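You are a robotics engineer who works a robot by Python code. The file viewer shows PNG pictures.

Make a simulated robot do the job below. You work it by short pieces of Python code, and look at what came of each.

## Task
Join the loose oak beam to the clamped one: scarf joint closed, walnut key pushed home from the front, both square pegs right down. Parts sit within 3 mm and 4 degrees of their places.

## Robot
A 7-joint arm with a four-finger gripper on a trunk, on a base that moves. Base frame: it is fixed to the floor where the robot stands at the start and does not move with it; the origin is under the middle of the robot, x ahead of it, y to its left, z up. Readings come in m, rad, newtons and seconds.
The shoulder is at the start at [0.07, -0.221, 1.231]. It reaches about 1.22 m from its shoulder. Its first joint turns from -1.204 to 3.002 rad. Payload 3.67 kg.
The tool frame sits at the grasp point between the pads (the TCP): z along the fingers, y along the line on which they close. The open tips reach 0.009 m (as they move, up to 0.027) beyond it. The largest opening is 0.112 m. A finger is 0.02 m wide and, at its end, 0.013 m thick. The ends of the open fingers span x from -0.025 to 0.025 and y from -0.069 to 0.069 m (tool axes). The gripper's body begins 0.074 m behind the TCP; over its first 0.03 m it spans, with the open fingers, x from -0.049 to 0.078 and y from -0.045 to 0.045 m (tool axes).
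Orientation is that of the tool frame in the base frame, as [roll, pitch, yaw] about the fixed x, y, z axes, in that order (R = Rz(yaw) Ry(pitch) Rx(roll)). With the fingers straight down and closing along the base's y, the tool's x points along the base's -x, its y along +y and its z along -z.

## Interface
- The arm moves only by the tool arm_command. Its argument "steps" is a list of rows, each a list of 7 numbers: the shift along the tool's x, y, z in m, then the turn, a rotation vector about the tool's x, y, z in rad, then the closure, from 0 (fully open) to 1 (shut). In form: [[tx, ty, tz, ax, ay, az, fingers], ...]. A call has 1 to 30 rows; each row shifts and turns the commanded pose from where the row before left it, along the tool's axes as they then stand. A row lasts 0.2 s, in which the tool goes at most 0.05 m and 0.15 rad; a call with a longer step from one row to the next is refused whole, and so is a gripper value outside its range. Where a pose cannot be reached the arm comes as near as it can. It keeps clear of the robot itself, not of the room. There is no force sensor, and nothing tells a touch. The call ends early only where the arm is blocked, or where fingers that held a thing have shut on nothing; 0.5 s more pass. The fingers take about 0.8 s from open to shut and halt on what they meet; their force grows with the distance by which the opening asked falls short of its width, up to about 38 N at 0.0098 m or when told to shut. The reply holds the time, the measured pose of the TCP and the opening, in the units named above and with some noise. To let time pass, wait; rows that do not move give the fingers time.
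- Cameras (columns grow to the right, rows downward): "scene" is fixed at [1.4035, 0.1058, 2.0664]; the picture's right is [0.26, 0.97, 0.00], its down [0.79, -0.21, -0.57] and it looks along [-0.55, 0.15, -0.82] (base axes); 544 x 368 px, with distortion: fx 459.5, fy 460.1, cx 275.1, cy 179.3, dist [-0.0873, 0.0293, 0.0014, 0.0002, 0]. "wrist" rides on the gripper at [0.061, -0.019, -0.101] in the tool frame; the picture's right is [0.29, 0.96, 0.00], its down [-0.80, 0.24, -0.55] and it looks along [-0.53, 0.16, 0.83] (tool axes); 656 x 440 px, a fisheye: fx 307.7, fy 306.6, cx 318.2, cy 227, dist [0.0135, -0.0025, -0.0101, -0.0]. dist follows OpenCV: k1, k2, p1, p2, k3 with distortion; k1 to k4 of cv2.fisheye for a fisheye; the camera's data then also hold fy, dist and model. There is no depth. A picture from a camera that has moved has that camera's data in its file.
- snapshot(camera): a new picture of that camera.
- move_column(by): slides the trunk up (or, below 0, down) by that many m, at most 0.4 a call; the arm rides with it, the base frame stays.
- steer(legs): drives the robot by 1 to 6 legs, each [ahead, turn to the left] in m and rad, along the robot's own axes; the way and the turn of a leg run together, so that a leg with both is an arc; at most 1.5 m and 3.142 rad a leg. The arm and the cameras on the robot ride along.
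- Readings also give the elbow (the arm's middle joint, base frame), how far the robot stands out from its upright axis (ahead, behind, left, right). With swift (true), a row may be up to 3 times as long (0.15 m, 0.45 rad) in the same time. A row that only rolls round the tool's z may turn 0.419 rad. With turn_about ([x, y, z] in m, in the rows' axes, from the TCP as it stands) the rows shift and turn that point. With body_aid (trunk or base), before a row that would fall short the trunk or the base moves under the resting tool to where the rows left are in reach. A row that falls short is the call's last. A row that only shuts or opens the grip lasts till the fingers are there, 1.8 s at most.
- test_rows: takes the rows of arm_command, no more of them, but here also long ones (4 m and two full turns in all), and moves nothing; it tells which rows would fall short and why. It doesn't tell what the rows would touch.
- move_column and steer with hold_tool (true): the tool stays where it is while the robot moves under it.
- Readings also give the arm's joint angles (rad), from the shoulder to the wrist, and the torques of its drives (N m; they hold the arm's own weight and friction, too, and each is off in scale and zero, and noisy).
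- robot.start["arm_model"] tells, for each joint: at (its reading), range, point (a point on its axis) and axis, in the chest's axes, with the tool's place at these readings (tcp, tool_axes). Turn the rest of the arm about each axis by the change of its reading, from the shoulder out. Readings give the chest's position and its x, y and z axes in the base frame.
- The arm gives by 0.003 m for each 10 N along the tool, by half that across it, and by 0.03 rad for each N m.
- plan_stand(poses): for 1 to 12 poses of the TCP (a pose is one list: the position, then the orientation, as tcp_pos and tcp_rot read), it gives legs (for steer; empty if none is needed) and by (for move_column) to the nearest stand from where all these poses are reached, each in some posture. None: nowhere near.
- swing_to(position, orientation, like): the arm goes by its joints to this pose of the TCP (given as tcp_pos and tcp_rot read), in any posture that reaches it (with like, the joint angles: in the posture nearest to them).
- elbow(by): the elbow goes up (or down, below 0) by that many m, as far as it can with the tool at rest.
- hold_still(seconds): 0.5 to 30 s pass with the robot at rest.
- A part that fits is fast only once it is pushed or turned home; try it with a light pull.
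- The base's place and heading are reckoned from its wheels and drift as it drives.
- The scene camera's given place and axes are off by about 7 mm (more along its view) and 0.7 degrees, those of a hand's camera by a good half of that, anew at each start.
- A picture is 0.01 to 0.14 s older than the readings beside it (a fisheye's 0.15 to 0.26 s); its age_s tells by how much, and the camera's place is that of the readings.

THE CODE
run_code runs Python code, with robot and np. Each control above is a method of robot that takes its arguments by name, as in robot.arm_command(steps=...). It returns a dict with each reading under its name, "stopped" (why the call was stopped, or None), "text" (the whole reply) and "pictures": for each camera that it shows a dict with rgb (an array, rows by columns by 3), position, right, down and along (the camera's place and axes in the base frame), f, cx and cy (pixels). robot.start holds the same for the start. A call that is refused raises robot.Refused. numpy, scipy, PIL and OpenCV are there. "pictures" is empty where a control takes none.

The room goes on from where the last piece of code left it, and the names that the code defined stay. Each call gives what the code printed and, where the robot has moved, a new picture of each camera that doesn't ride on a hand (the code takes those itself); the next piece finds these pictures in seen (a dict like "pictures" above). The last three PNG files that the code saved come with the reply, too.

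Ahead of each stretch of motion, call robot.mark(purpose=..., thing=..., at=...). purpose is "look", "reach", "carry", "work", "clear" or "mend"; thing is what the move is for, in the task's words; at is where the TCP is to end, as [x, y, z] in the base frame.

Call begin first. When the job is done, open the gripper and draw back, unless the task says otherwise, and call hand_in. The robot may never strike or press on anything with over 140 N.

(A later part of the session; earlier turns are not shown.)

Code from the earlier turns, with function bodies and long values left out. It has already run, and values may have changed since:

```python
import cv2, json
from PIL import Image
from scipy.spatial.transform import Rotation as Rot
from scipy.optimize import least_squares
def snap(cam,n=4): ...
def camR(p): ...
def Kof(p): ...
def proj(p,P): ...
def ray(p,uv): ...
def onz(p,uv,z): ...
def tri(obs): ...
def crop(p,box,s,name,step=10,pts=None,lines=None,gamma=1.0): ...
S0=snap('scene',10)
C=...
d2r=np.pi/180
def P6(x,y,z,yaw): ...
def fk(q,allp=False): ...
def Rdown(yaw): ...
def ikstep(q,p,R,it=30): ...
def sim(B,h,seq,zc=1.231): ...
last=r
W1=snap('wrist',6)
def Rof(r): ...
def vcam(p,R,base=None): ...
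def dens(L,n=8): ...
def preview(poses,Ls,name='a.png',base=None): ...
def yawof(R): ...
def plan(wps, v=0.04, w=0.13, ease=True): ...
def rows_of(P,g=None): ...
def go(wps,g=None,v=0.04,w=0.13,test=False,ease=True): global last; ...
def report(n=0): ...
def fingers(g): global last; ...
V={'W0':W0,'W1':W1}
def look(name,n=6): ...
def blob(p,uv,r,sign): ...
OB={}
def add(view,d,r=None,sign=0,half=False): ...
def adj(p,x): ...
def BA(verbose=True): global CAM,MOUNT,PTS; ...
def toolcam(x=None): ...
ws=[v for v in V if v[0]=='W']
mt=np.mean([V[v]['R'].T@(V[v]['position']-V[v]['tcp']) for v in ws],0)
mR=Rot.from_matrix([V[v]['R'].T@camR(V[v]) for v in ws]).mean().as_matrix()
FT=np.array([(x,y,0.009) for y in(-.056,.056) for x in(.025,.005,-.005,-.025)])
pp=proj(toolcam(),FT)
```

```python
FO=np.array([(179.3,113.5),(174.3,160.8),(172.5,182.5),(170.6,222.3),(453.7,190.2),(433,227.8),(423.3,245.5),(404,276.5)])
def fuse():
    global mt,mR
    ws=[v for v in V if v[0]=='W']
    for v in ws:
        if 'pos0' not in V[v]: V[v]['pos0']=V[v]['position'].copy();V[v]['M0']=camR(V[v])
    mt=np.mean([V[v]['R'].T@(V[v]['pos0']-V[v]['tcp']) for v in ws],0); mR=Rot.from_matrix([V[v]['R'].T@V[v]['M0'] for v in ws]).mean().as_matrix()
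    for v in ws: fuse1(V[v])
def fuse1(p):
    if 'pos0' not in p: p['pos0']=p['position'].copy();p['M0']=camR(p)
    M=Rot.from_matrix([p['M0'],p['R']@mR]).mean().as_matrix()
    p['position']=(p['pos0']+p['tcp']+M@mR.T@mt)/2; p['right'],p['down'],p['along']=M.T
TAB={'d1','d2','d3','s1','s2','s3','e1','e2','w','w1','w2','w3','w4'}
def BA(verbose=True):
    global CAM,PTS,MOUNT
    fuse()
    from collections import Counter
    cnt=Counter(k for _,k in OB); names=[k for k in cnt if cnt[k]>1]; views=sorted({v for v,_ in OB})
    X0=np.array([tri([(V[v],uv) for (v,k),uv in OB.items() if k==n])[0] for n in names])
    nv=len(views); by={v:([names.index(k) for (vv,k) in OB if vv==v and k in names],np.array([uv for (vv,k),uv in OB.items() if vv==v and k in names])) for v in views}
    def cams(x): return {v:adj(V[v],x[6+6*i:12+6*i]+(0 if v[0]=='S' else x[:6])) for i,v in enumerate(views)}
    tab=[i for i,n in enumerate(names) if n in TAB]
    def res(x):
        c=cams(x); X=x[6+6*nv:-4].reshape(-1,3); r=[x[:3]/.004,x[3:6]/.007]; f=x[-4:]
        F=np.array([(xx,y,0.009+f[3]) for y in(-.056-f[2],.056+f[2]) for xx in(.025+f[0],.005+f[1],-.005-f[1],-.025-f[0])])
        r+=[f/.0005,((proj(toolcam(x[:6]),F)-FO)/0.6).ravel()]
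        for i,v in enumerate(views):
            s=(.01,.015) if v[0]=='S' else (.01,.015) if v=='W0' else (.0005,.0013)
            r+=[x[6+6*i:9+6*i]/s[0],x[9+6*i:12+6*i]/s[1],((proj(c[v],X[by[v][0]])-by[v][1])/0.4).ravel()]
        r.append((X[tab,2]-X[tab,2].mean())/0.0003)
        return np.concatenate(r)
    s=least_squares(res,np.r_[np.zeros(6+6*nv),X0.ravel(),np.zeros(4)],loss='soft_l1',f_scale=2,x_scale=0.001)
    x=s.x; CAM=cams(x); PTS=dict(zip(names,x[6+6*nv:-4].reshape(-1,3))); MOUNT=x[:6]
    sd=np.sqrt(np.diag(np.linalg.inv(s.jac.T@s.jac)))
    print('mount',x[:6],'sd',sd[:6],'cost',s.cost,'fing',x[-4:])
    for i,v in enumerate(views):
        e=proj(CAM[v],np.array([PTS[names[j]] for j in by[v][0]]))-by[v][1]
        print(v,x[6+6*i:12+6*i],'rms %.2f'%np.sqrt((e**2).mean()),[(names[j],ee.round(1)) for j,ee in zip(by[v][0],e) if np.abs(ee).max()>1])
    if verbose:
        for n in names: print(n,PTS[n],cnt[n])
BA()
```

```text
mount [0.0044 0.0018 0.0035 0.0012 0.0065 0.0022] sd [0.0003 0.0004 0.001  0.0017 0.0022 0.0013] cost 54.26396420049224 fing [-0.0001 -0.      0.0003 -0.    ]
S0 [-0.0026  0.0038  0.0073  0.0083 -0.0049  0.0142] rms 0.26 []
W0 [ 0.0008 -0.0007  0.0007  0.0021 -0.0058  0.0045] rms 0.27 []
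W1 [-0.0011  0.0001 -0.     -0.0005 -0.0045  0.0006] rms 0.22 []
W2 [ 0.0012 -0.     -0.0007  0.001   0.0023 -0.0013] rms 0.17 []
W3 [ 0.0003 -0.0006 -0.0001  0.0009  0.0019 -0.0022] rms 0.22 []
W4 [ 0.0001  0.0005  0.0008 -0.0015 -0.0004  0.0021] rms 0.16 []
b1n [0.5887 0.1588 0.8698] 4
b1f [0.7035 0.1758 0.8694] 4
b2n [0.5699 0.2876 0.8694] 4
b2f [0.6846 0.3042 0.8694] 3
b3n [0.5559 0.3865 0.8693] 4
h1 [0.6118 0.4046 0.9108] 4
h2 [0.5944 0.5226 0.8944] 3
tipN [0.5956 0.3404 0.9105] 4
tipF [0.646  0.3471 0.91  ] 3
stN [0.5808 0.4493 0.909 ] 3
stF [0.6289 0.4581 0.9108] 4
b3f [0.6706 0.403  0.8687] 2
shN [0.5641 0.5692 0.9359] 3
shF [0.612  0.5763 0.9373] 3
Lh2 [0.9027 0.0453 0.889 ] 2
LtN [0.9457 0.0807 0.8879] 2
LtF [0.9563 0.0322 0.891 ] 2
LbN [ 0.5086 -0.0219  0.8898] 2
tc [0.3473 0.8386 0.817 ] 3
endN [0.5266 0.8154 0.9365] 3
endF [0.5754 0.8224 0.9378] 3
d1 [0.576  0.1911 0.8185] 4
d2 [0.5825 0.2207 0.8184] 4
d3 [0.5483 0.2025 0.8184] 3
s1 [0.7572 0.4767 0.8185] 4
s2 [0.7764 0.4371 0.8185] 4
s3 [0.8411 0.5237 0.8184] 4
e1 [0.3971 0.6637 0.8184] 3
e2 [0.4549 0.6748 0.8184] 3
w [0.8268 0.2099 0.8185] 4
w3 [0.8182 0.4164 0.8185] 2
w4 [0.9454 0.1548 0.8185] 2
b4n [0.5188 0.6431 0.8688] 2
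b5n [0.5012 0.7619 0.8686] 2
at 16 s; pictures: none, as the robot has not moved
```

```python
def onplane(p,uv,P0,n):
    v=ray(p,uv); return p['position']+v*(((P0-p['position'])@n)/(v@n))[:,None]
a=(PTS['endN']+PTS['endF']-PTS['tipN']-PTS['tipF']); ang=np.arctan2(a[1],a[0]); print('fixed dir',ang/d2r, np.arctan2(*(PTS['h2']-PTS['h1'])[1::-1])/d2r)
es=np.array([np.cos(ang),np.sin(ang),0]); et=np.array([es[1],-es[0],0]); ez=np.array([0,0,1.]); O=(PTS['h1']+PTS['h2'])/2; O[2]=0.8184
B=np.array([es,et,ez]); print(O)
for k in PTS:
    if k[0] in'bhts' and k not in TAB or k[:3]=='end': print(k,(B@(PTS[k]-O)*1e3).round(1))
for k in('tipN','tipNb','stN','stNb','shNb','shN'): print(k,(B@(onplane(CAM['W2'],OB[('W2',k)],O-0.025*et,et)[0]-O)*1e3).round(1))
for k in('stF','stFb','shF'): print(k,(B@(onplane(CAM['W2'],OB[('W2',k)],O+0.025*et,et)[0]-O)*1e3).round(1))
a=PTS['LtN']-PTS['LbN']; la=np.arctan2(a[1],a[0]); print('loose dir',la/d2r)
ls=np.array([np.cos(la),np.sin(la),0]); lt=np.array([ls[1],-ls[0],0]); LB=np.array([ls,lt,ez])
Lh1=onz(CAM['S0'],OB[('S0','Lh1')],0.889)[0]; LO=(Lh1+PTS['Lh2'])/2; LO[2]=0.8184; print(LO,Lh1)
for k in PTS:
    if k[0]=='L': print(k,(LB@(PTS[k]-LO)*1e3).round(1))
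for k in('LtNb','LtN','LstNb','LstN','LshNb','LshN','LbN','LbNb'): print(k,(LB@(onplane(CAM['W4'],OB[('W4',k)],PTS['LtN'],lt)[0]-LO)*1e3).round(1))
print((onz(CAM['W4'],[OB[('W4','LshNb')],OB[('W4','LbNb')]],0.8184)-LO)@LB.T*1e3)
print('hole1 outer',(onz(CAM['W3'],np.array([(862,386),(985,447),(928,566),(803,506)])/6+(219.5,-.5),PTS['h1'][2])-O)@B.T*1e3)
print('hole1 inner',(onz(CAM['W3'],np.array([(868,404),(968,454),(921,548),(822,499)])/6+(219.5,-.5),PTS['h1'][2]-.002)-O)@B.T*1e3)
```

```text
fixed dir 98.35168307808765 98.39213489466114
[0.6031 0.4636 0.8184]
b1n [-299.5  -58.5   51.4]
b1f [-299.3   57.5   51. ]
b2n [-169.4  -58.4   51. ]
b2f [-169.6   57.5   51. ]
b3n [-69.4 -58.   50.9]
h1 [-59.6   0.   92.4]
h2 [59.6 -0.  76. ]
tipN [-120.8  -25.3   92.1]
tipF [-121.5   25.5   91.6]
stN [-11.  -24.1  90.6]
stF [-9.3 24.7 92.4]
b3f [-69.8  57.9  50.3]
shN [110.1 -23.3 117.5]
shF [110.2  25.2 118.9]
tc [ 408.1 -198.7   -1.4]
endN [359.2 -24.6 118.1]
endF [359.   24.7 119.4]
b4n [189.8 -57.4  50.4]
b5n [309.9 -57.5  50.2]
tipN [-120.5  -25.    92.1]
tipNb [-110.6  -25.    49.9]
stN [-10.4 -25.   91.7]
stNb [-10.2 -25.   76.2]
shNb [121.4 -25.   76.6]
shN [109.7 -25.  119.4]
stF [-9.7 25.  91.7]
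stFb [-9.9 25.  75.5]
shF [110.1  25.  119. ]
loose dir 13.198953796949906
[0.8439 0.0312 0.8184] [0.7852 0.0171 0.889 ]
Lh2 [60.4 -0.3 70.6]
LtN [110.4 -24.9  69.5]
LtF [109.6  24.6  72.6]
LbN [-338.6  -24.9   71.4]
LtNb [121.6 -24.9  28. ]
LtN [110.3 -24.9  69.5]
LstNb [ 10.9 -24.9  28.6]
LstN [ 10.5 -24.9  44. ]
LshNb [-110.9  -24.9    3. ]
LshN [-122.7  -24.9   43.7]
LbN [-338.4  -24.9   71.4]
LbNb [-339.8  -24.9    3.5]
[[-111.0952  -22.9776    0.    ]
 [-342.897   -22.63      0.    ]]
hole1 outer [[-51.8696  -7.5823  92.3528]
 [-51.9499   7.6944  92.3528]
 [-67.1741   8.0797  92.3528]
 [-67.0661  -7.5769  92.3528]]
hole1 inner [[-53.4093  -5.7873  90.3528]
 [-53.5354   6.7891  90.3528]
 [-65.7569   6.8767  90.3528]
 [-65.5349  -5.6941  90.3528]]
at 16 s; pictures: none, as the robot has not moved
```

```python
ZT=0.8184
gp=LO-0.150*ls; gp[2]=ZT+0.068-0.013
robot.mark(purpose='reach',thing='loose oak beam',at=gp.tolist())
h=LO-0.128*ls; h[2]=ZT+0.068+0.06
go([(h,Rdown(la/d2r))])
p=look('W5'); fuse1(p); c=adj(p,MOUNT)
def Lp(s,t,z): return LO+(s*ls+t*lt+z*ez)/1e3
crop(p,(0,0,656,440),2,'a.png',step=50,lines=[proj(c,dens([Lp(0,-25,68),Lp(-340,-25,68),Lp(-340,25,68),Lp(0,25,68)],20))],pts=proj(c,[Lp(-60,0,68)]))
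```

```text
rows 8 t 17.7 stopped None tcp [0.7194, 0.0015, 0.9472] err mm [ 0.1 -0.5  0.8] mrad [ 5.9 -0.7 -3.4] gap 0.1121 
  q [2.168, 1.173, 0.721, 2.056, 1.637, 1.21, 0.642] tau [34.24, -21.19, 11.52, -1.95, -0.23, 0.17, -0.68]
W5 mount vs cmd [ 0.0606 -0.0175 -0.1007] [0.0057 0.0043 0.0042]
at 18 s; pictures: scene, a.png
```

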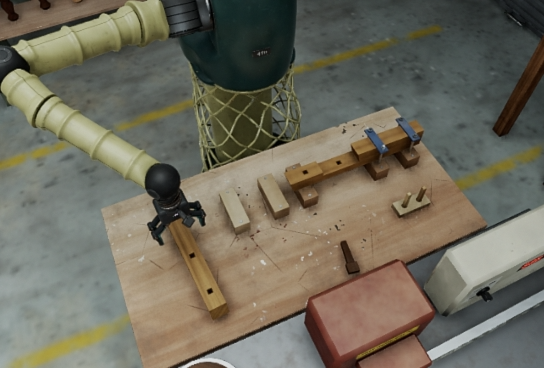

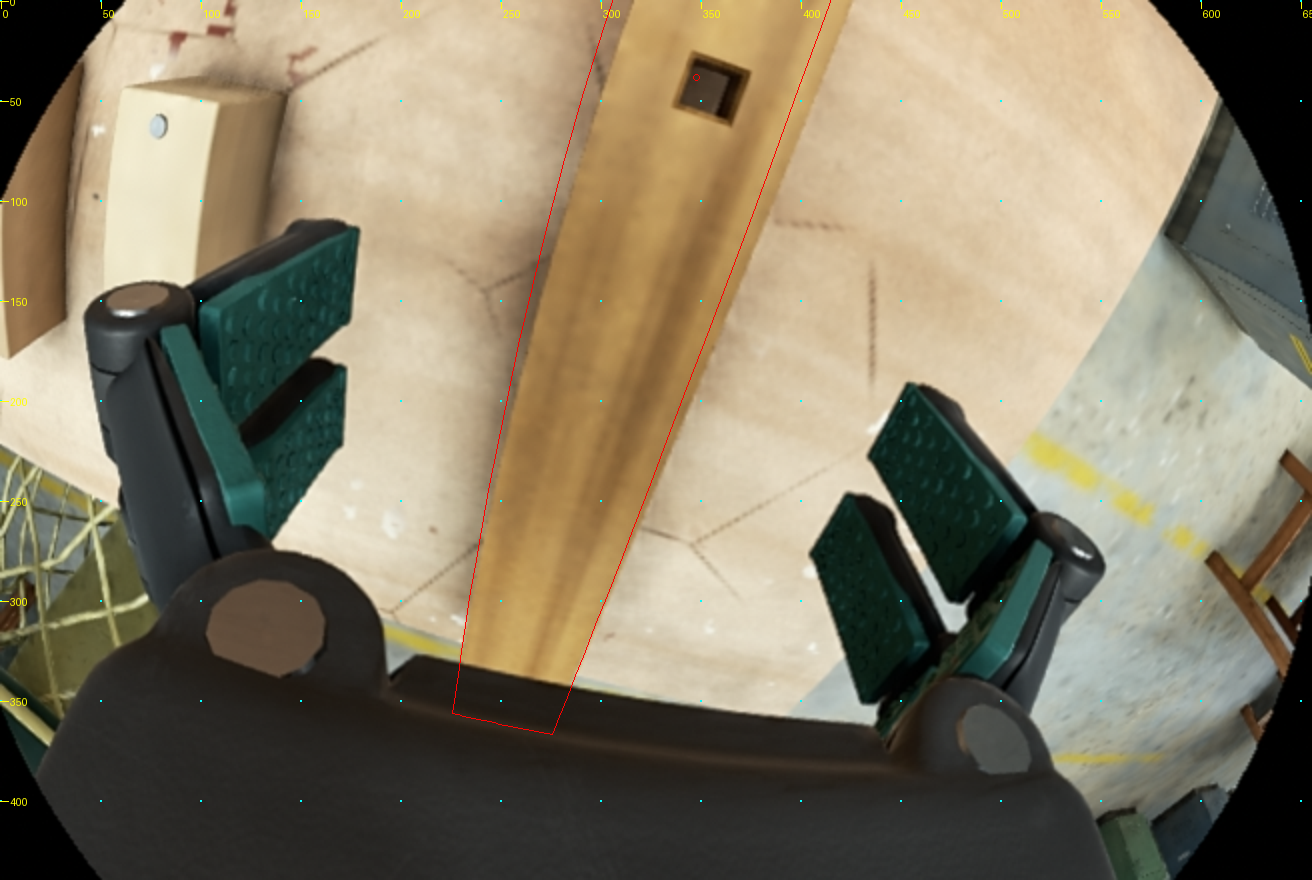

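```python
from scipy.ndimage import map_coordinates, gaussian_filter1d
def edge(c,A,Bp,n=15,w=12,ch='rgb',sign=0):
    P=np.linspace(A,Bp,n); uv=proj(c,P); d=proj(c,P+1e-4*(Bp-A)/np.linalg.norm(Bp-A))-uv; d/=np.linalg.norm(d,axis=1,keepdims=True); N=np.c_[-d[:,1],d[:,0]]
    im=c['rgb'].astype(float)
    chans={'rgb':[im[...,0],im[...,1],im[...,2]],'b':[im[...,2]],'y':[im@np.array([.299,.587,.114])],'sat':[255*(im[...,0]-im[...,2])/(im[...,0]+im[...,2]+10)]}[ch]
    ts=np.arange(-w,w+.01,.1); out=[]
    for q,nn,dd in zip(uv,N,d):
        if not(2<q[0]<im.shape[1]-3 and 2<q[1]<im.shape[0]-3): continue
        G=[]
        for g in chans:
            pr=np.mean([map_coordinates(g,[q[1]+ts*nn[1]+k*dd[1],q[0]+ts*nn[0]+k*dd[0]],order=1,mode='nearest') for k in(-1,0,1)],0)
            G.append(gaussian_filter1d(pr,7,order=1))
        G=np.array(G); m=np.linalg.norm(G,axis=0) if sign==0 else sign*G.sum(0)
        out.append(q+nn*ts[np.argmax(m)])
    return np.array(out)
for t in(-22,28):
    e=edge(c,Lp(-45,t,68),Lp(-270,t-2,68),ch='sat',w=8)
    X=(onz(c,e,ZT+.068)-LO)@LB.T*1e3; print(X[:,1].round(1),np.polyfit(X[:,0]+150,X[:,1],1))
crop(p,(320,10,400,80),12,'a.png',step=5)
crop(p,(30,0,200,130),7,'b.png',step=10)
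```

```text
[-21.  -21.3 -21.4 -21.9 -22.6 -22.5 -23.1 -23.2 -23.4 -23.6 -24.3 -24.4 -24.6 -24.6] [  0.0182 -22.7103]
[29.8 29.5 29.2 28.8 28.5 28.2 27.9 27.4 27.1 26.6 26.4 26.1 25.7 25.3 25. ] [ 0.0219 27.5922]
at 18 s; pictures: a.png, b.png
```

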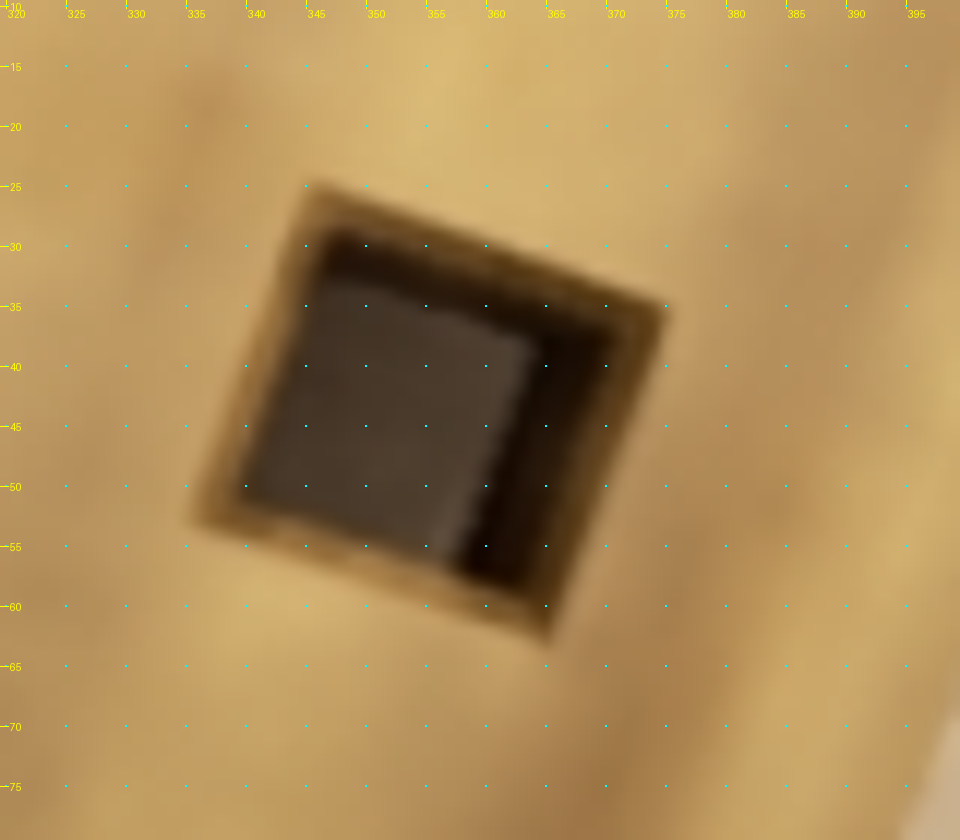

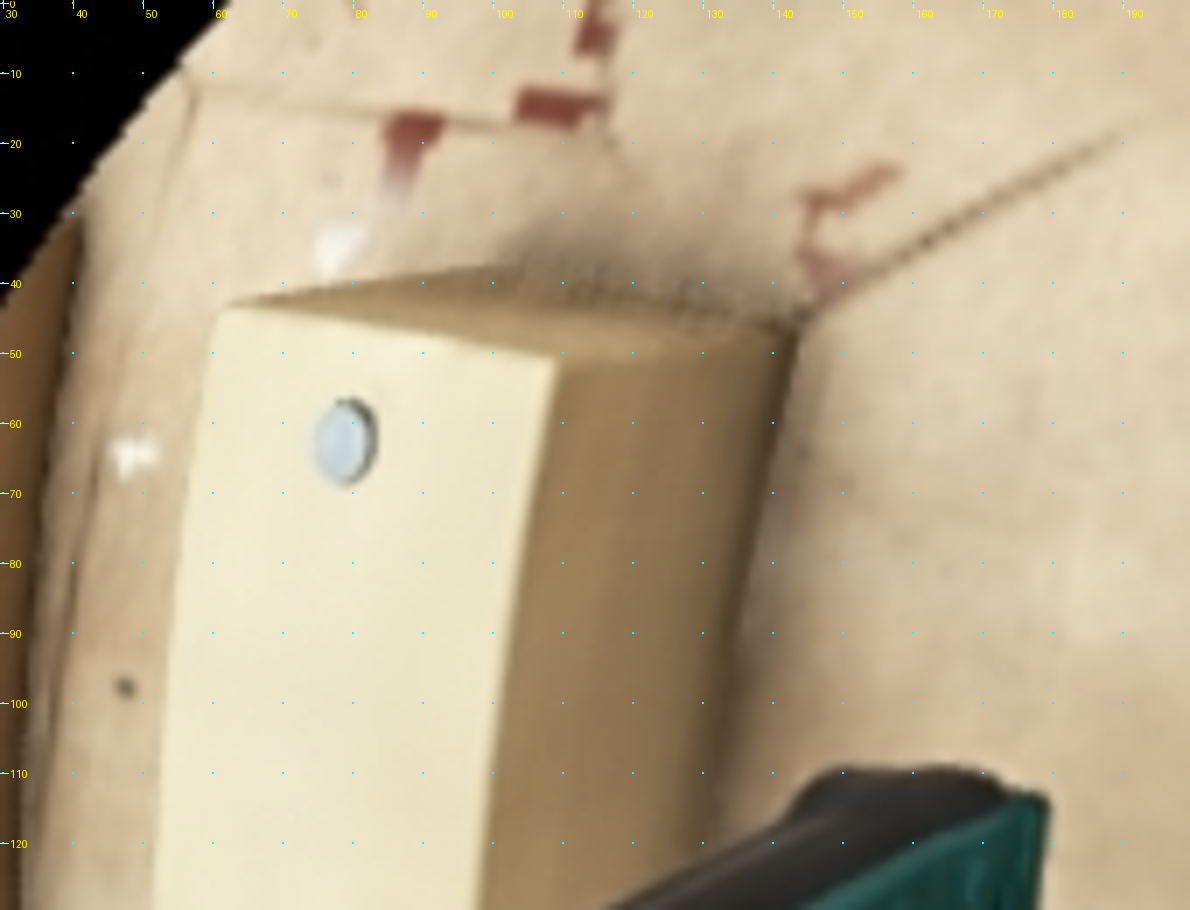

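```python
hc=np.array([(312,177),(675,307),(552,650),(186,524)])/12+(319.5,9.5)
print((onz(c,hc,ZT+.068)-LO)@LB.T*1e3, proj(c,PTS['b1f']))
add('W5',{'Lh1':hc.mean(0),'b1f':(78.4,62.7)})
add('W5',{'x1':(485,292),'r9':(433,530)},half=True); add('W4',{'x1':(663,427),'r9':(471,509)},half=True)
add('W5',{'r9':(433,530),'d5':(95,196)},5,-1,True); add('W4',{'r9':(471,509),'d5':(462,76)},4,-1,True)
TAB|={'x1','r9'}; OB.pop(('W5','d5'));OB.pop(('W4','d5'))
BA(False); print({k:PTS[k] for k in PTS if k[0] in 'Lhw'})
c5=CAM['W5']
for t in(-22,28):
    e=edge(c5,Lp(-45,t,68),Lp(-270,t-2,68),ch='sat',w=8)
    X=(onz(c5,e,PTS['w'][2]+.068)-LO)@LB.T*1e3; print(np.polyfit(X[:,0]+150,X[:,1],1))
print((onz(c5,hc,PTS['w'][2]+.068)-LO).mean(0)@LB.T*1e3)
```

```text
[[-53.3977  -3.1121  68.    ]
 [-53.7086  12.5624  68.    ]
 [-69.5569  12.4773  68.    ]
 [-69.2416  -3.5133  68.    ]] [[72.752  66.8787]]
mount [0.0042 0.0019 0.004  0.0021 0.0077 0.0017] sd [0.0003 0.0004 0.001  0.0016 0.002  0.0013] cost 69.63870965016515 fing [-0.0003 -0.     -0.0001 -0.    ]
S0 [-0.0035  0.0037  0.0023  0.0072 -0.0045  0.0138] rms 0.29 []
W0 [ 0.     -0.0013  0.0005  0.0011 -0.0056  0.006 ] rms 0.20 []
W1 [-0.001   0.0002 -0.0002 -0.0006 -0.0041  0.0007] rms 0.22 []
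W2 [ 0.0013 -0.0001 -0.0006  0.0008  0.002  -0.0011] rms 0.17 []
W3 [ 0.0006 -0.0007  0.0002  0.001   0.0017 -0.0015] rms 0.35 [('b1f', array([ 0.4, -1.8]))]
W4 [ 0.0006  0.0004  0.0013 -0.0011 -0.0001  0.0047] rms 0.24 []
W5 [-0.0003  0.0005 -0.0001 -0.0002  0.0004 -0.0024] rms 0.28 []
{'h1': array([0.6124, 0.4046, 0.9095]), 'h2': array([0.595 , 0.5229, 0.8931]), 'Lh1': array([0.7844, 0.0127, 0.8842]), 'Lh2': array([0.9043, 0.0436, 0.8873]), 'LtN': array([0.9476, 0.0792, 0.8863]), 'LtF': array([0.9581, 0.0305, 0.8894]), 'LbN': array([ 0.5076, -0.0239,  0.8866]), 'w': array([0.8282, 0.2094, 0.8167]), 'w3': array([0.8194, 0.4166, 0.8167]), 'w4': array([0.9475, 0.1538, 0.8167])}
[  0.015  -22.8463]
[ 0.019  27.8993]
[-62.1453   4.3973  66.3088]
at 18 s; pictures: none, as the robot has not moved
```

```python
for i in range(3):
    q=robot.snapshot(camera='wrist')['pictures']['wrist']; print(q['position'],q['right'],q['age_s'],np.abs(q['rgb'].astype(float)-V['W5']['rgb']).mean())
print(V['W5']['pos0'],V['W5']['M0'][:,0])
q=snap('wrist',6); cq=adj(q,MOUNT)
for t in(-22,28):
    e=edge(cq,Lp(-45,t,68),Lp(-270,t-2,68),ch='sat',w=12)
    X=(onz(cq,e,PTS['w'][2]+.068)-LO)@LB.T*1e3; print(np.polyfit(X[:,0]+150,X[:,1],1))
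c4=CAM['W4']
e=edge(c4,Lp(-330,-24,67),Lp(-70,-24,67),w=6); print(((onz(c4,e,PTS['w'][2]+.068)-LO)@LB.T*1e3)[:,:2].T.round(1))
e=edge(c4,Lp(0,-24,67),Lp(100,-24,67),n=6,w=6); print(((onz(c4,e,PTS['w'][2]+.068)-LO)@LB.T*1e3)[:,:2].T.round(1))
cs=CAM['S0']
e=edge(cs,Lp(-330,-24,67),Lp(100,-24,67),w=3); print(((onz(cs,e,PTS['w'][2]+.068)-LO)@LB.T*1e3)[:,:2].T.round(1))
```

```text
[0.7743 0.0328 1.0471] [ 0.4956 -0.8685 -0.0041] 0.203 6.3908167036215815
[0.7743 0.0328 1.0471] [ 0.4956 -0.8685 -0.0041] 0.203 1.0789033628972653
[0.7743 0.0328 1.0471] [ 0.4956 -0.8685 -0.0041] 0.203 3.5037151237989654
[0.7743 0.0328 1.0471] [ 0.4956 -0.8685 -0.0041]
[  0.0169 -22.5265]
[ 0.0218 27.9718]
[[-331.9 -313.3 -294.5 -275.8 -257.1 -238.4 -219.6 -200.9 -182.2 -163.4 -144.7 -126.  -107.3  -88.6  -69.8]
 [ -21.4  -21.1  -21.2  -21.1  -21.2  -21.1  -21.3  -21.3  -21.3  -21.4  -21.3  -21.2  -21.2  -21.2  -21.2]]
[[  0.7  20.9  41.   61.2  81.4 101.6]
 [-21.3 -21.3 -21.4 -21.3 -21.4 -21.3]]
[[-330.5 -299.7 -269.  -238.3 -207.6 -176.8 -146.1 -115.4  -84.6  -53.9  -23.2    7.5   38.3   69.    99.7]
 [ -23.4  -22.2  -22.5  -22.8  -23.2  -23.8  -23.5  -23.2  -22.3  -22.6  -23.8  -23.8  -23.8  -23.   -23.3]]
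at 18 s; pictures: none, as the robot has not moved
```

```python
def ortho(c,O_,e1,e2,r1,r2,res=0.0005):
    a=np.arange(r1[0],r1[1],res);b=np.arange(r2[0],r2[1],res); A_,B_=np.meshgrid(a,b)
    uv=proj(c,O_+A_.reshape(-1,1)*e1+B_.reshape(-1,1)*e2).astype(np.float32)
    return cv2.remap(c['rgb'],uv[:,0].reshape(A_.shape),uv[:,1].reshape(A_.shape),cv2.INTER_CUBIC)
O_=LO.copy();O_[2]=PTS['w'][2]
A4=ortho(CAM['W4'],O_,ls,lt,(-.4,.1),(-.25,.1));A5=ortho(CAM['W5'],O_,ls,lt,(-.4,.1),(-.25,.1))
Image.fromarray(np.vstack([A4,A5])).save('a.png')
Image.fromarray(np.dstack([A4[...,1],A5[...,1],A5[...,1]])).save('b.png')
S1=snap('scene',8)
for uv in((191.7,254.9),(209.4,290.6)): print(blob(S0,uv,5,-1),blob(S1,uv,5,-1))
for v in('W4','W5'):
    cc=CAM[v]; P=O-0.32*es; P[2]=PTS['w'][2]+.05
    e=edge(cc,P+0.06*et,P-0.005*et,w=5,ch='rgb',n=8); print(((onz(cc,e,P[2])-O)@B.T*1e3)[:,:2].T.round(1))
```

```text
(np.float64(191.77636169601442), np.float64(255.03107170709686)) (np.float64(191.6969653864391), np.float64(255.08762446657187))
(np.float64(209.5311986863711), np.float64(290.6912972085386)) (np.float64(209.5230245081877), np.float64(290.69249368062424))
[[-323.4 -323.5 -323.4 -323.5 -323.5 -323.5 -323.5 -323.6]
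 [  59.9   50.6   41.3   32.    22.7   13.4    4.1   -5.2]]
[[-323.4 -318.5 -321.7 -319.6 -317.1 -322.8 -318.8 -323.5]
 [  60.1   50.6   41.6   32.1   22.4   14.1    4.    -4.1]]
at 18 s; pictures: a.png, b.png
```

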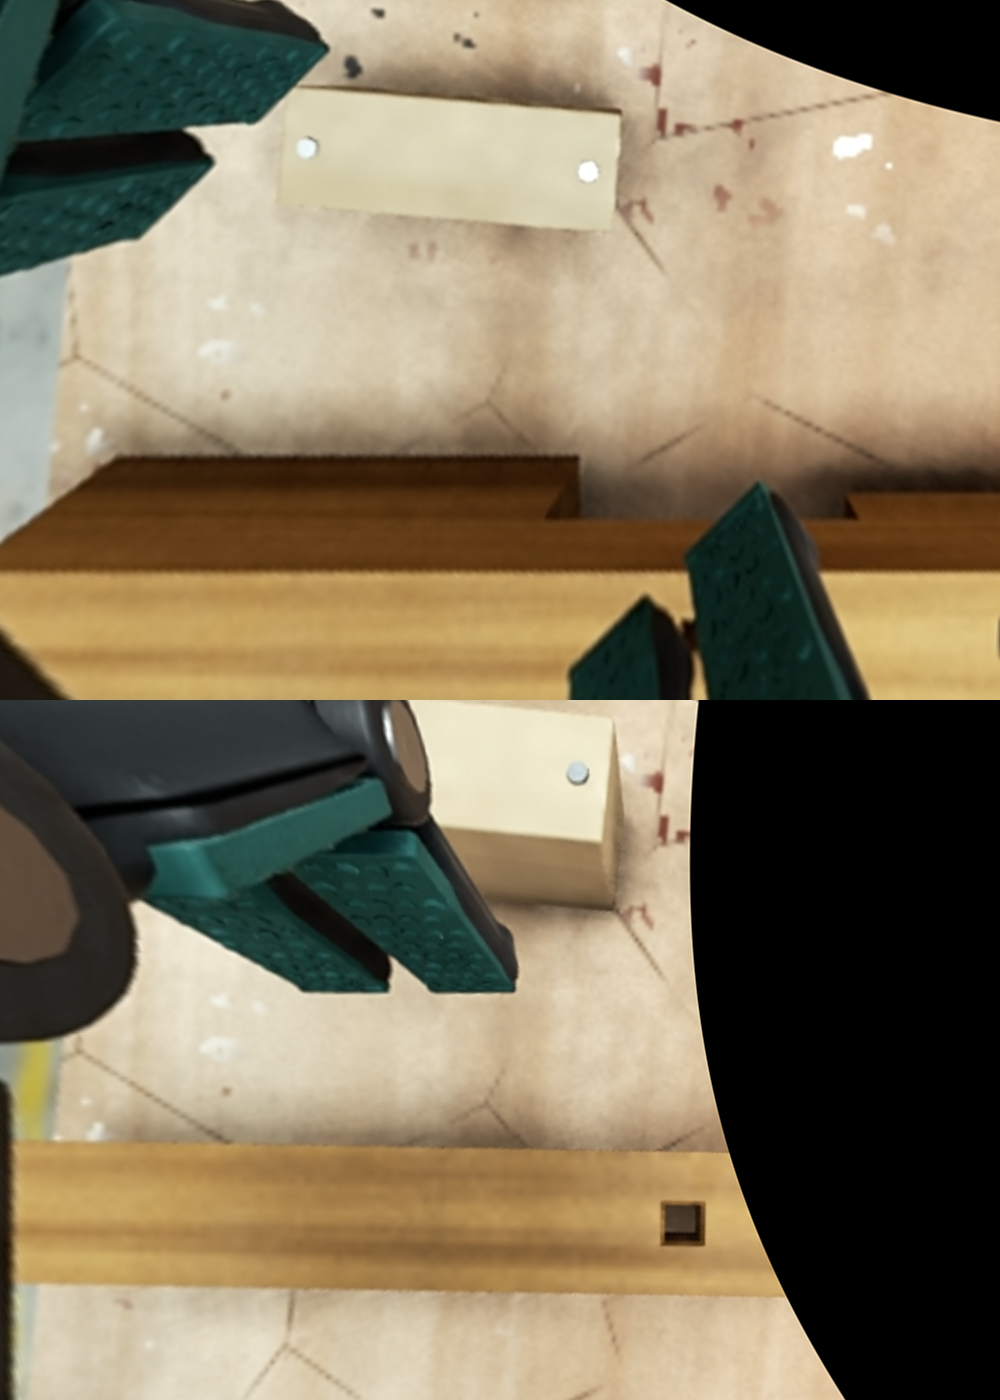

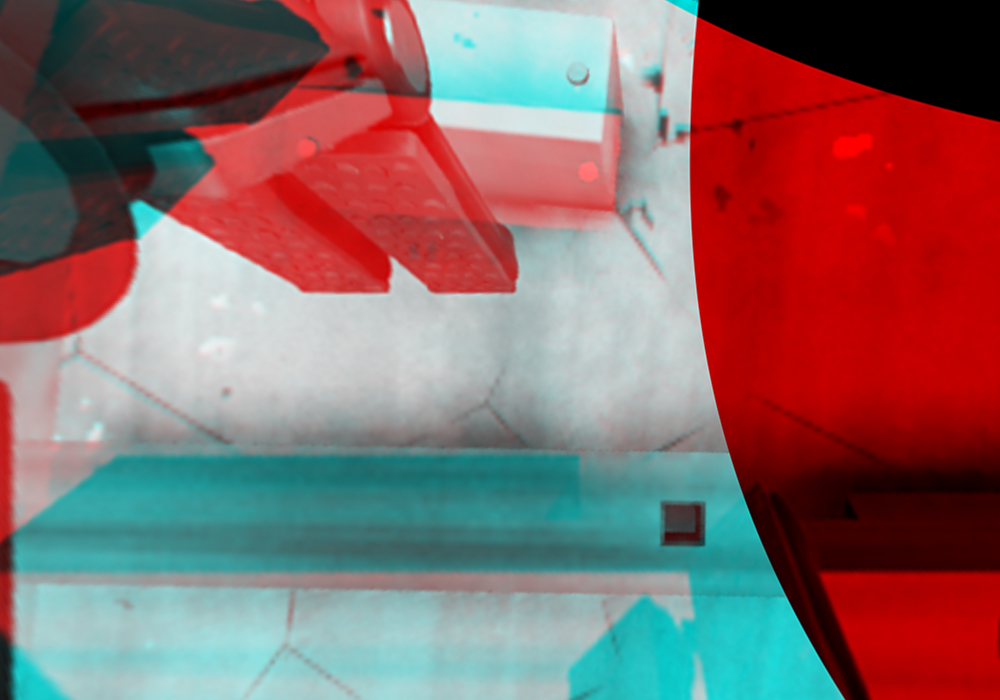

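```python
def settle():
    global last
    last=robot.hold_still(seconds=0.5); report(0)
settle(); p=look('W6'); fuse1(p); c=adj(p,MOUNT)
for t in(-22,28):
    e=edge(c,Lp(-45,t,68),Lp(-270,t-2,68),ch='sat',w=12)
    X=(onz(c,e,PTS['w'][2]+.068)-LO)@LB.T*1e3; print(np.polyfit(X[:,0]+150,X[:,1],1))
Image.fromarray(np.dstack([V['W5']['rgb'][...,1],p['rgb'][...,1],p['rgb'][...,1]])).resize((1312,880),Image.BICUBIC).save('b.png')
crop(p,(320,10,400,80),12,'a.png',step=5)
```

```text
rows 0 t 18.2 stopped None tcp [0.7193, 0.0018, 0.947] err mm [-0.  -0.2  0.6] mrad [ 1.3 -2.8  0.6] gap 0.1121 
  q [2.168, 1.173, 0.719, 2.056, 1.637, 1.21, 0.642] tau [34.65, -20.95, 11.59, -2.36, -0.22, 0.09, -0.69]
W6 mount vs cmd [ 0.0602 -0.0179 -0.1005] [0.0017 0.0039 0.0014]
[ -0.0063 -25.2213]
[-0.0047 25.7616]
at 18 s; pictures: scene, b.png, a.png
```

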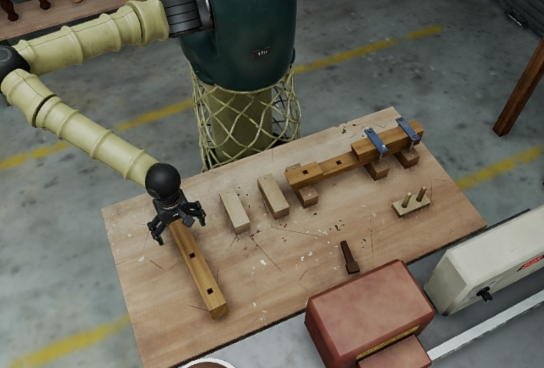

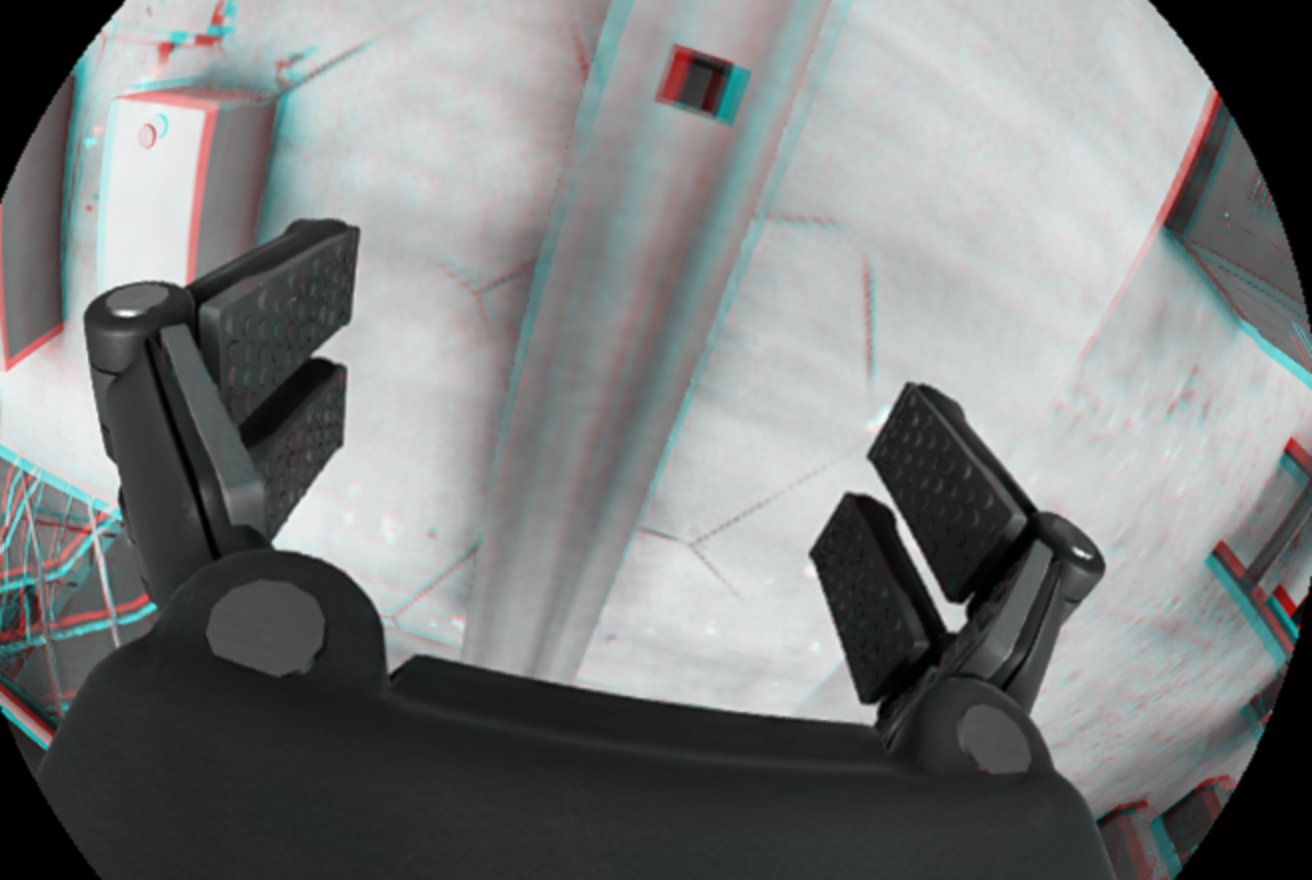

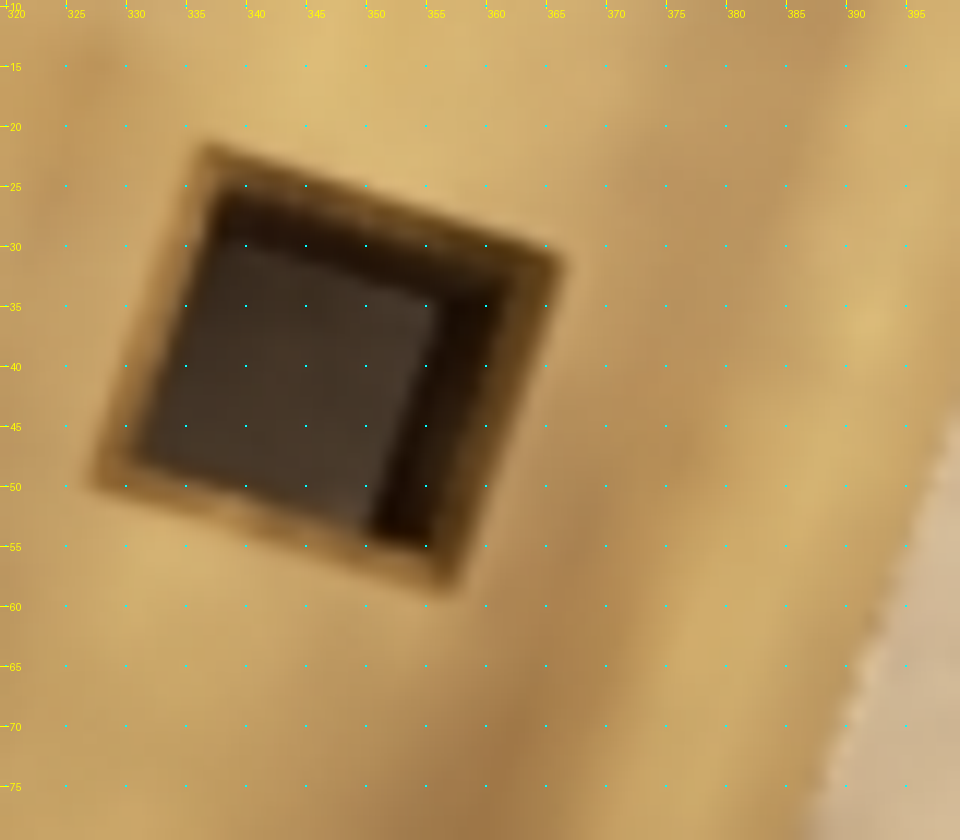

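```python
hc6=np.array([(201,138),(570,255),(457,602),(84,488)])/12+(319.5,9.5)
add('W6',{'Lh1':hc6.mean(0)}); add('W6',{'b1f':(147.5,135),'x1':(476,293)},half=True); add('W6',{'r9':(432,535)},5,-1,True)
OB[('W3','b1f')]=np.array([309,297.]);OB[('W3','b1n')]=np.array([213,266.3])
# track W5 features into W6
g5,g6=[cv2.cvtColor(V[v]['rgb'],cv2.COLOR_RGB2GRAY) for v in('W5','W6')]
add('W5',{'x2':(392,613),'w5':(350,511),'w6':(389,522)},half=True); add('W4',{'x2':(368,529),'w5':(421,457),'w6':(445,486)},half=True); TAB|={'x2','w5','w6'}
for k in('b1f','x1','r9','x2','w5','w6'):
    q,_,_=cv2.calcOpticalFlowPyrLK(g5,g6,OB[('W5',k)].astype(np.float32).reshape(1,1,2),None,winSize=(15,15),maxLevel=1); print(k,OB.get(('W6',k)),q.ravel()); OB[('W6',k)]=q.ravel().astype(float)
LAG={}
def twist(v,prev):
    a,b=V[v],V[prev]; M=camR(a); w=Rot.from_matrix(b['R']@a['R'].T).as_rotvec(); dp=b['tcp']-a['tcp']+np.cross(w,a['position']-a['tcp']); return np.r_[M.T@dp,M.T@w]
for v,pv in(('W2','W1'),('W3','W2'),('W4','W3'),('W5','W4')): LAG[v]=twist(v,pv)
M=camR(W1); w=np.array([0,0,.5]); LAG['W1']=np.r_[M.T@np.cross(w,W1['position']-[.066,.343,0]),M.T@w]
def BA(verbose=True):
    global CAM,PTS,MOUNT,SD
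    fuse()
    from collections import Counter
    cnt=Counter(k for _,k in OB); names=[k for k in cnt if cnt[k]>1]; views=sorted({v for v,k in OB if k in names})
    X0=np.array([tri([(V[v],uv) for (v,k),uv in OB.items() if k==n])[0] for n in names])
    nv=len(views); by={v:([names.index(k) for (vv,k) in OB if vv==v and k in names],np.array([uv for (vv,k),uv in OB.items() if vv==v and k in names])) for v in views}
    def cams(x): return {v:adj(V[v],x[6+7*i:12+7*i]+(0 if v[0]=='S' else x[:6])+x[12+7*i]*LAG.get(v,0)) for i,v in enumerate(views)}
    tab=[i for i,n in enumerate(names) if n in TAB]
    def res(x):
        c=cams(x); X=x[6+7*nv:-4].reshape(-1,3); r=[x[:3]/.004,x[3:6]/.007]; f=x[-4:]
        F=np.array([(xx,y,0.009+f[3]) for y in(-.056-f[2],.056+f[2]) for xx in(.025+f[0],.005+f[1],-.005-f[1],-.025-f[0])])
        r+=[f/.0005,((proj(toolcam(x[:6]),F)-FO)/0.6).ravel()]
        for i,v in enumerate(views):
            s=(.01,.015) if v[0]=='S' else (.01,.015) if v=='W0' else (.0007,.002) if v in LAG else (.0004,.0013)
            r+=[x[6+7*i:9+7*i]/s[0],x[9+7*i:12+7*i]/s[1],[(x[12+7*i]-.005)/.02],((proj(c[v],X[by[v][0]])-by[v][1])/0.4).ravel()]
        r.append((X[tab,2]-X[tab,2].mean())/0.0003)
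        return np.concatenate(r)
    s=least_squares(res,np.r_[np.zeros(6+7*nv),X0.ravel(),np.zeros(4)],loss='soft_l1',f_scale=2,x_scale=0.001)
    x=s.x; CAM=cams(x); PTS=dict(zip(names,x[6+7*nv:-4].reshape(-1,3))); MOUNT=x[:6]
    sd=np.sqrt(np.diag(np.linalg.inv(s.jac.T@s.jac))); SD=dict(zip(names,sd[6+7*nv:-4].reshape(-1,3)))
    print('mount',x[:6],'sd',sd[:6],'cost',s.cost,'fing',x[-4:])
    for i,v in enumerate(views):
        e=proj(CAM[v],np.array([PTS[names[j]] for j in by[v][0]]))-by[v][1]
        print(v,x[6+7*i:13+7*i],'rms %.2f'%np.sqrt((e**2).mean()),[(names[j],ee.round(1)) for j,ee in zip(by[v][0],e) if np.abs(ee).max()>1])
    if verbose:
        for n in names: print(n,PTS[n],cnt[n],(SD[n]*1e3).round(1))
BA()
```

```text
b1f [73.25 67.  ] [72.4786 67.779 ]
x1 [237.5 146. ] [238.1179 146.7133]
r9 [215.4706 267.1577] [215.7847 267.2249]
x2 None [196.4072 309.0281]
w5 None [173.7469 258.0526]
w6 None [193.2316 263.297 ]
mount [0.0046 0.002  0.003  0.0026 0.0039 0.0031] sd [0.0003 0.0004 0.001  0.0018 0.0021 0.0014] cost 40.832604871432515 fing [-0.0001  0.      0.0003 -0.    ]
S0 [-0.0038  0.0003  0.0069  0.0068 -0.0037  0.0109  0.005 ] rms 0.26 []
W0 [ 0.0005 -0.0005 -0.0005  0.0023 -0.0006  0.0009  0.005 ] rms 0.23 []
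W1 [-0.0002 -0.0001 -0.0005  0.0006 -0.0007 -0.0004 -0.    ] rms 0.17 []
W2 [ 0.0004 -0.0001  0.0002  0.0019  0.0006  0.0004  0.016 ] rms 0.14 []
W3 [ 0.0004 -0.0002  0.0001 -0.0005  0.0008  0.0002  0.0104] rms 0.13 []
W4 [-0.0005  0.0002  0.0013 -0.0002  0.0007  0.0003  0.0004] rms 0.25 [('w6', array([-0.1, -1.1]))]
W5 [ 0.0007  0.0001 -0.0002 -0.0021  0.0018 -0.0006  0.0275] rms 0.12 []
W6 [-0.0002 -0.     -0.0003  0.0002 -0.0015  0.0004  0.005 ] rms 0.15 []
b1n [0.5882 0.1598 0.8699] 4 [0.6 0.7 1.2]
b1f [0.7028 0.1769 0.8689] 6 [0.5 0.7 1. ]
b2n [0.5692 0.2884 0.8696] 4 [0.6 0.7 1.1]
b2f [0.6837 0.3056 0.8698] 3 [0.7 0.8 1.4]
b3n [0.5545 0.3874 0.8699] 4 [0.7 0.7 1.2]
h1 [0.6104 0.4058 0.9114] 4 [0.7 0.8 1.2]
h2 [0.5927 0.524  0.8949] 3 [1.1 1.  1.4]
tipN [0.5945 0.3415 0.9112] 4 [0.6 0.7 1.2]
tipF [0.6449 0.3484 0.9105] 3 [0.7 0.8 1.4]
stN [0.5794 0.4505 0.9096] 3 [0.9 0.9 1.3]
stF [0.6273 0.4593 0.9114] 4 [0.8 0.9 1.2]
b3f [0.6691 0.4044 0.8692] 2 [0.9 0.9 1.8]
shN [0.5619 0.5706 0.9368] 3 [1.1 1.  1.4]
shF [0.6097 0.5777 0.9383] 3 [1.2 1.1 1.3]
Lh1 [0.7843 0.0177 0.8887] 3 [0.6 0.6 2.7]
Lh2 [0.9018 0.0465 0.8885] 2 [1.2 1.2 1.5]
LtN [0.9447 0.0818 0.8875] 2 [1.3 1.2 1.5]
LtF [0.9553 0.0335 0.8903] 2 [1.3 1.3 1.5]
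LbN [ 0.5077 -0.0214  0.8886] 2 [1.7 1.7 2.1]
tc [0.3447 0.8391 0.8183] 3 [1.7 1.8 2. ]
endN [0.5238 0.8159 0.9377] 3 [1.5 1.7 1.5]
endF [0.5725 0.823  0.9388] 3 [1.5 1.8 1.4]
d1 [0.5756 0.1921 0.8188] 4 [0.6 0.6 1.1]
d2 [0.5819 0.2216 0.8187] 4 [0.6 0.6 1.1]
d3 [0.5477 0.2031 0.8187] 3 [0.7 0.7 1.1]
s1 [0.7554 0.4785 0.8188] 4 [0.9 1.1 1.1]
s2 [0.7748 0.4389 0.8188] 4 [0.9 1.1 1.1]
s3 [0.839  0.5258 0.8187] 4 [1.2 1.3 1.1]
e1 [0.3947 0.6649 0.8187] 3 [1.3 1.1 1.1]
e2 [0.4525 0.676  0.8187] 3 [1.2 1.2 1.1]
w [0.8262 0.2114 0.8187] 4 [0.7 0.9 1.1]
w3 [0.8166 0.4182 0.8188] 2 [1.2 1.3 1.1]
w4 [0.9443 0.1561 0.8187] 2 [1.2 1.1 1.1]
b4n [0.5163 0.6441 0.87  ] 2 [1.3 1.2 1.9]
b5n [0.4984 0.7625 0.8701] 2 [1.5 1.6 1.8]
x1 [0.679  0.0452 0.8187] 3 [0.5 0.6 1.1]
r9 [0.5513 0.0189 0.8188] 3 [0.8 0.6 1.1]
x2 [0.4733 0.0203 0.8186] 3 [1.  0.7 1.1]
w5 [0.5376 0.0631 0.8186] 3 [0.8 0.6 1.1]
w6 [0.5432 0.0415 0.8189] 3 [0.8 0.6 1.1]
at 18 s; pictures: none, as the robot has not moved
```

```python
ZT=PTS['w'][2]; c6=CAM['W6']; fits=[]
for t in(-25,25):
    e=edge(c6,Lp(-45,t,68),Lp(-270,t,68),ch='sat',w=8)
    X=(onz(c6,e,ZT+.069)-LO)@LB.T*1e3; fits.append(np.polyfit(X[:,0]+150,X[:,1],1))
print(fits); la=la-np.mean(fits,0)[0]; ls=np.array([np.cos(la),np.sin(la),0]); lt=np.array([ls[1],-ls[0],0]); LB=np.array([ls,lt,ez])
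LO=PTS['Lh1']+0.06*ls; LO[2]=ZT; print(la/d2r,LO)
gp=LO-0.150*ls; gp[2]=ZT+0.068-0.012
go([(gp,Rdown(la/d2r))],v=0.025)
fingers(1.0)
settle(); p=look('W7'); fuse1(p); c=adj(p,MOUNT)
crop(p,(0,0,656,440),2,'a.png',step=50,lines=[proj(c,dens([Lp(0,-25,68),Lp(-340,-25,68),Lp(-340,25,68),Lp(0,25,68)],30))],pts=proj(c,[Lp(-68,-8,68),Lp(-68,8,68)]))
```

```text
[array([ -0.0015, -25.8621]), array([-0.    , 24.4611])]
13.24247009588262 [0.8427 0.0314 0.8187]
rows 5 t 19.6 stopped None tcp [0.6972, -0.0015, 0.8758] err mm [0.5 1.4 1.1] mrad [ 1.3 -2.8 -0.1] gap 0.1121 
  q [2.084, 1.176, 0.663, 2.075, 1.532, 1.101, 0.686] tau [33.59, -18.35, 10.64, -1.09, -0.23, 0.06, -0.69]
rows 1 t 20.9 stopped None tcp [0.6973, -0.0011, 0.8758] err mm [0.6 1.8 1.1] mrad [ 4.  -1.1 -0.1] gap 0.0499 
  q [2.084, 1.176, 0.663, 2.075, 1.534, 1.1, 0.682] tau [31.67, -18.08, 9.54, -0.6, 0.19, 0.69, -0.71]
rows 0 t 21.4 stopped None tcp [0.6973, -0.0011, 0.8758] err mm [0.6 1.8 1.1] mrad [ 4.  -1.1 -0.1] gap 0.0499 
  q [2.084, 1.176, 0.663, 2.075, 1.534, 1.1, 0.682] tau [31.64, -17.49, 8.83, -0.61, 0.14, 0.69, -0.8]
W7 mount vs cmd [ 0.0615 -0.0177 -0.1015] [ 0.0044  0.0039 -0.0008]
at 21 s; pictures: scene, a.png
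```

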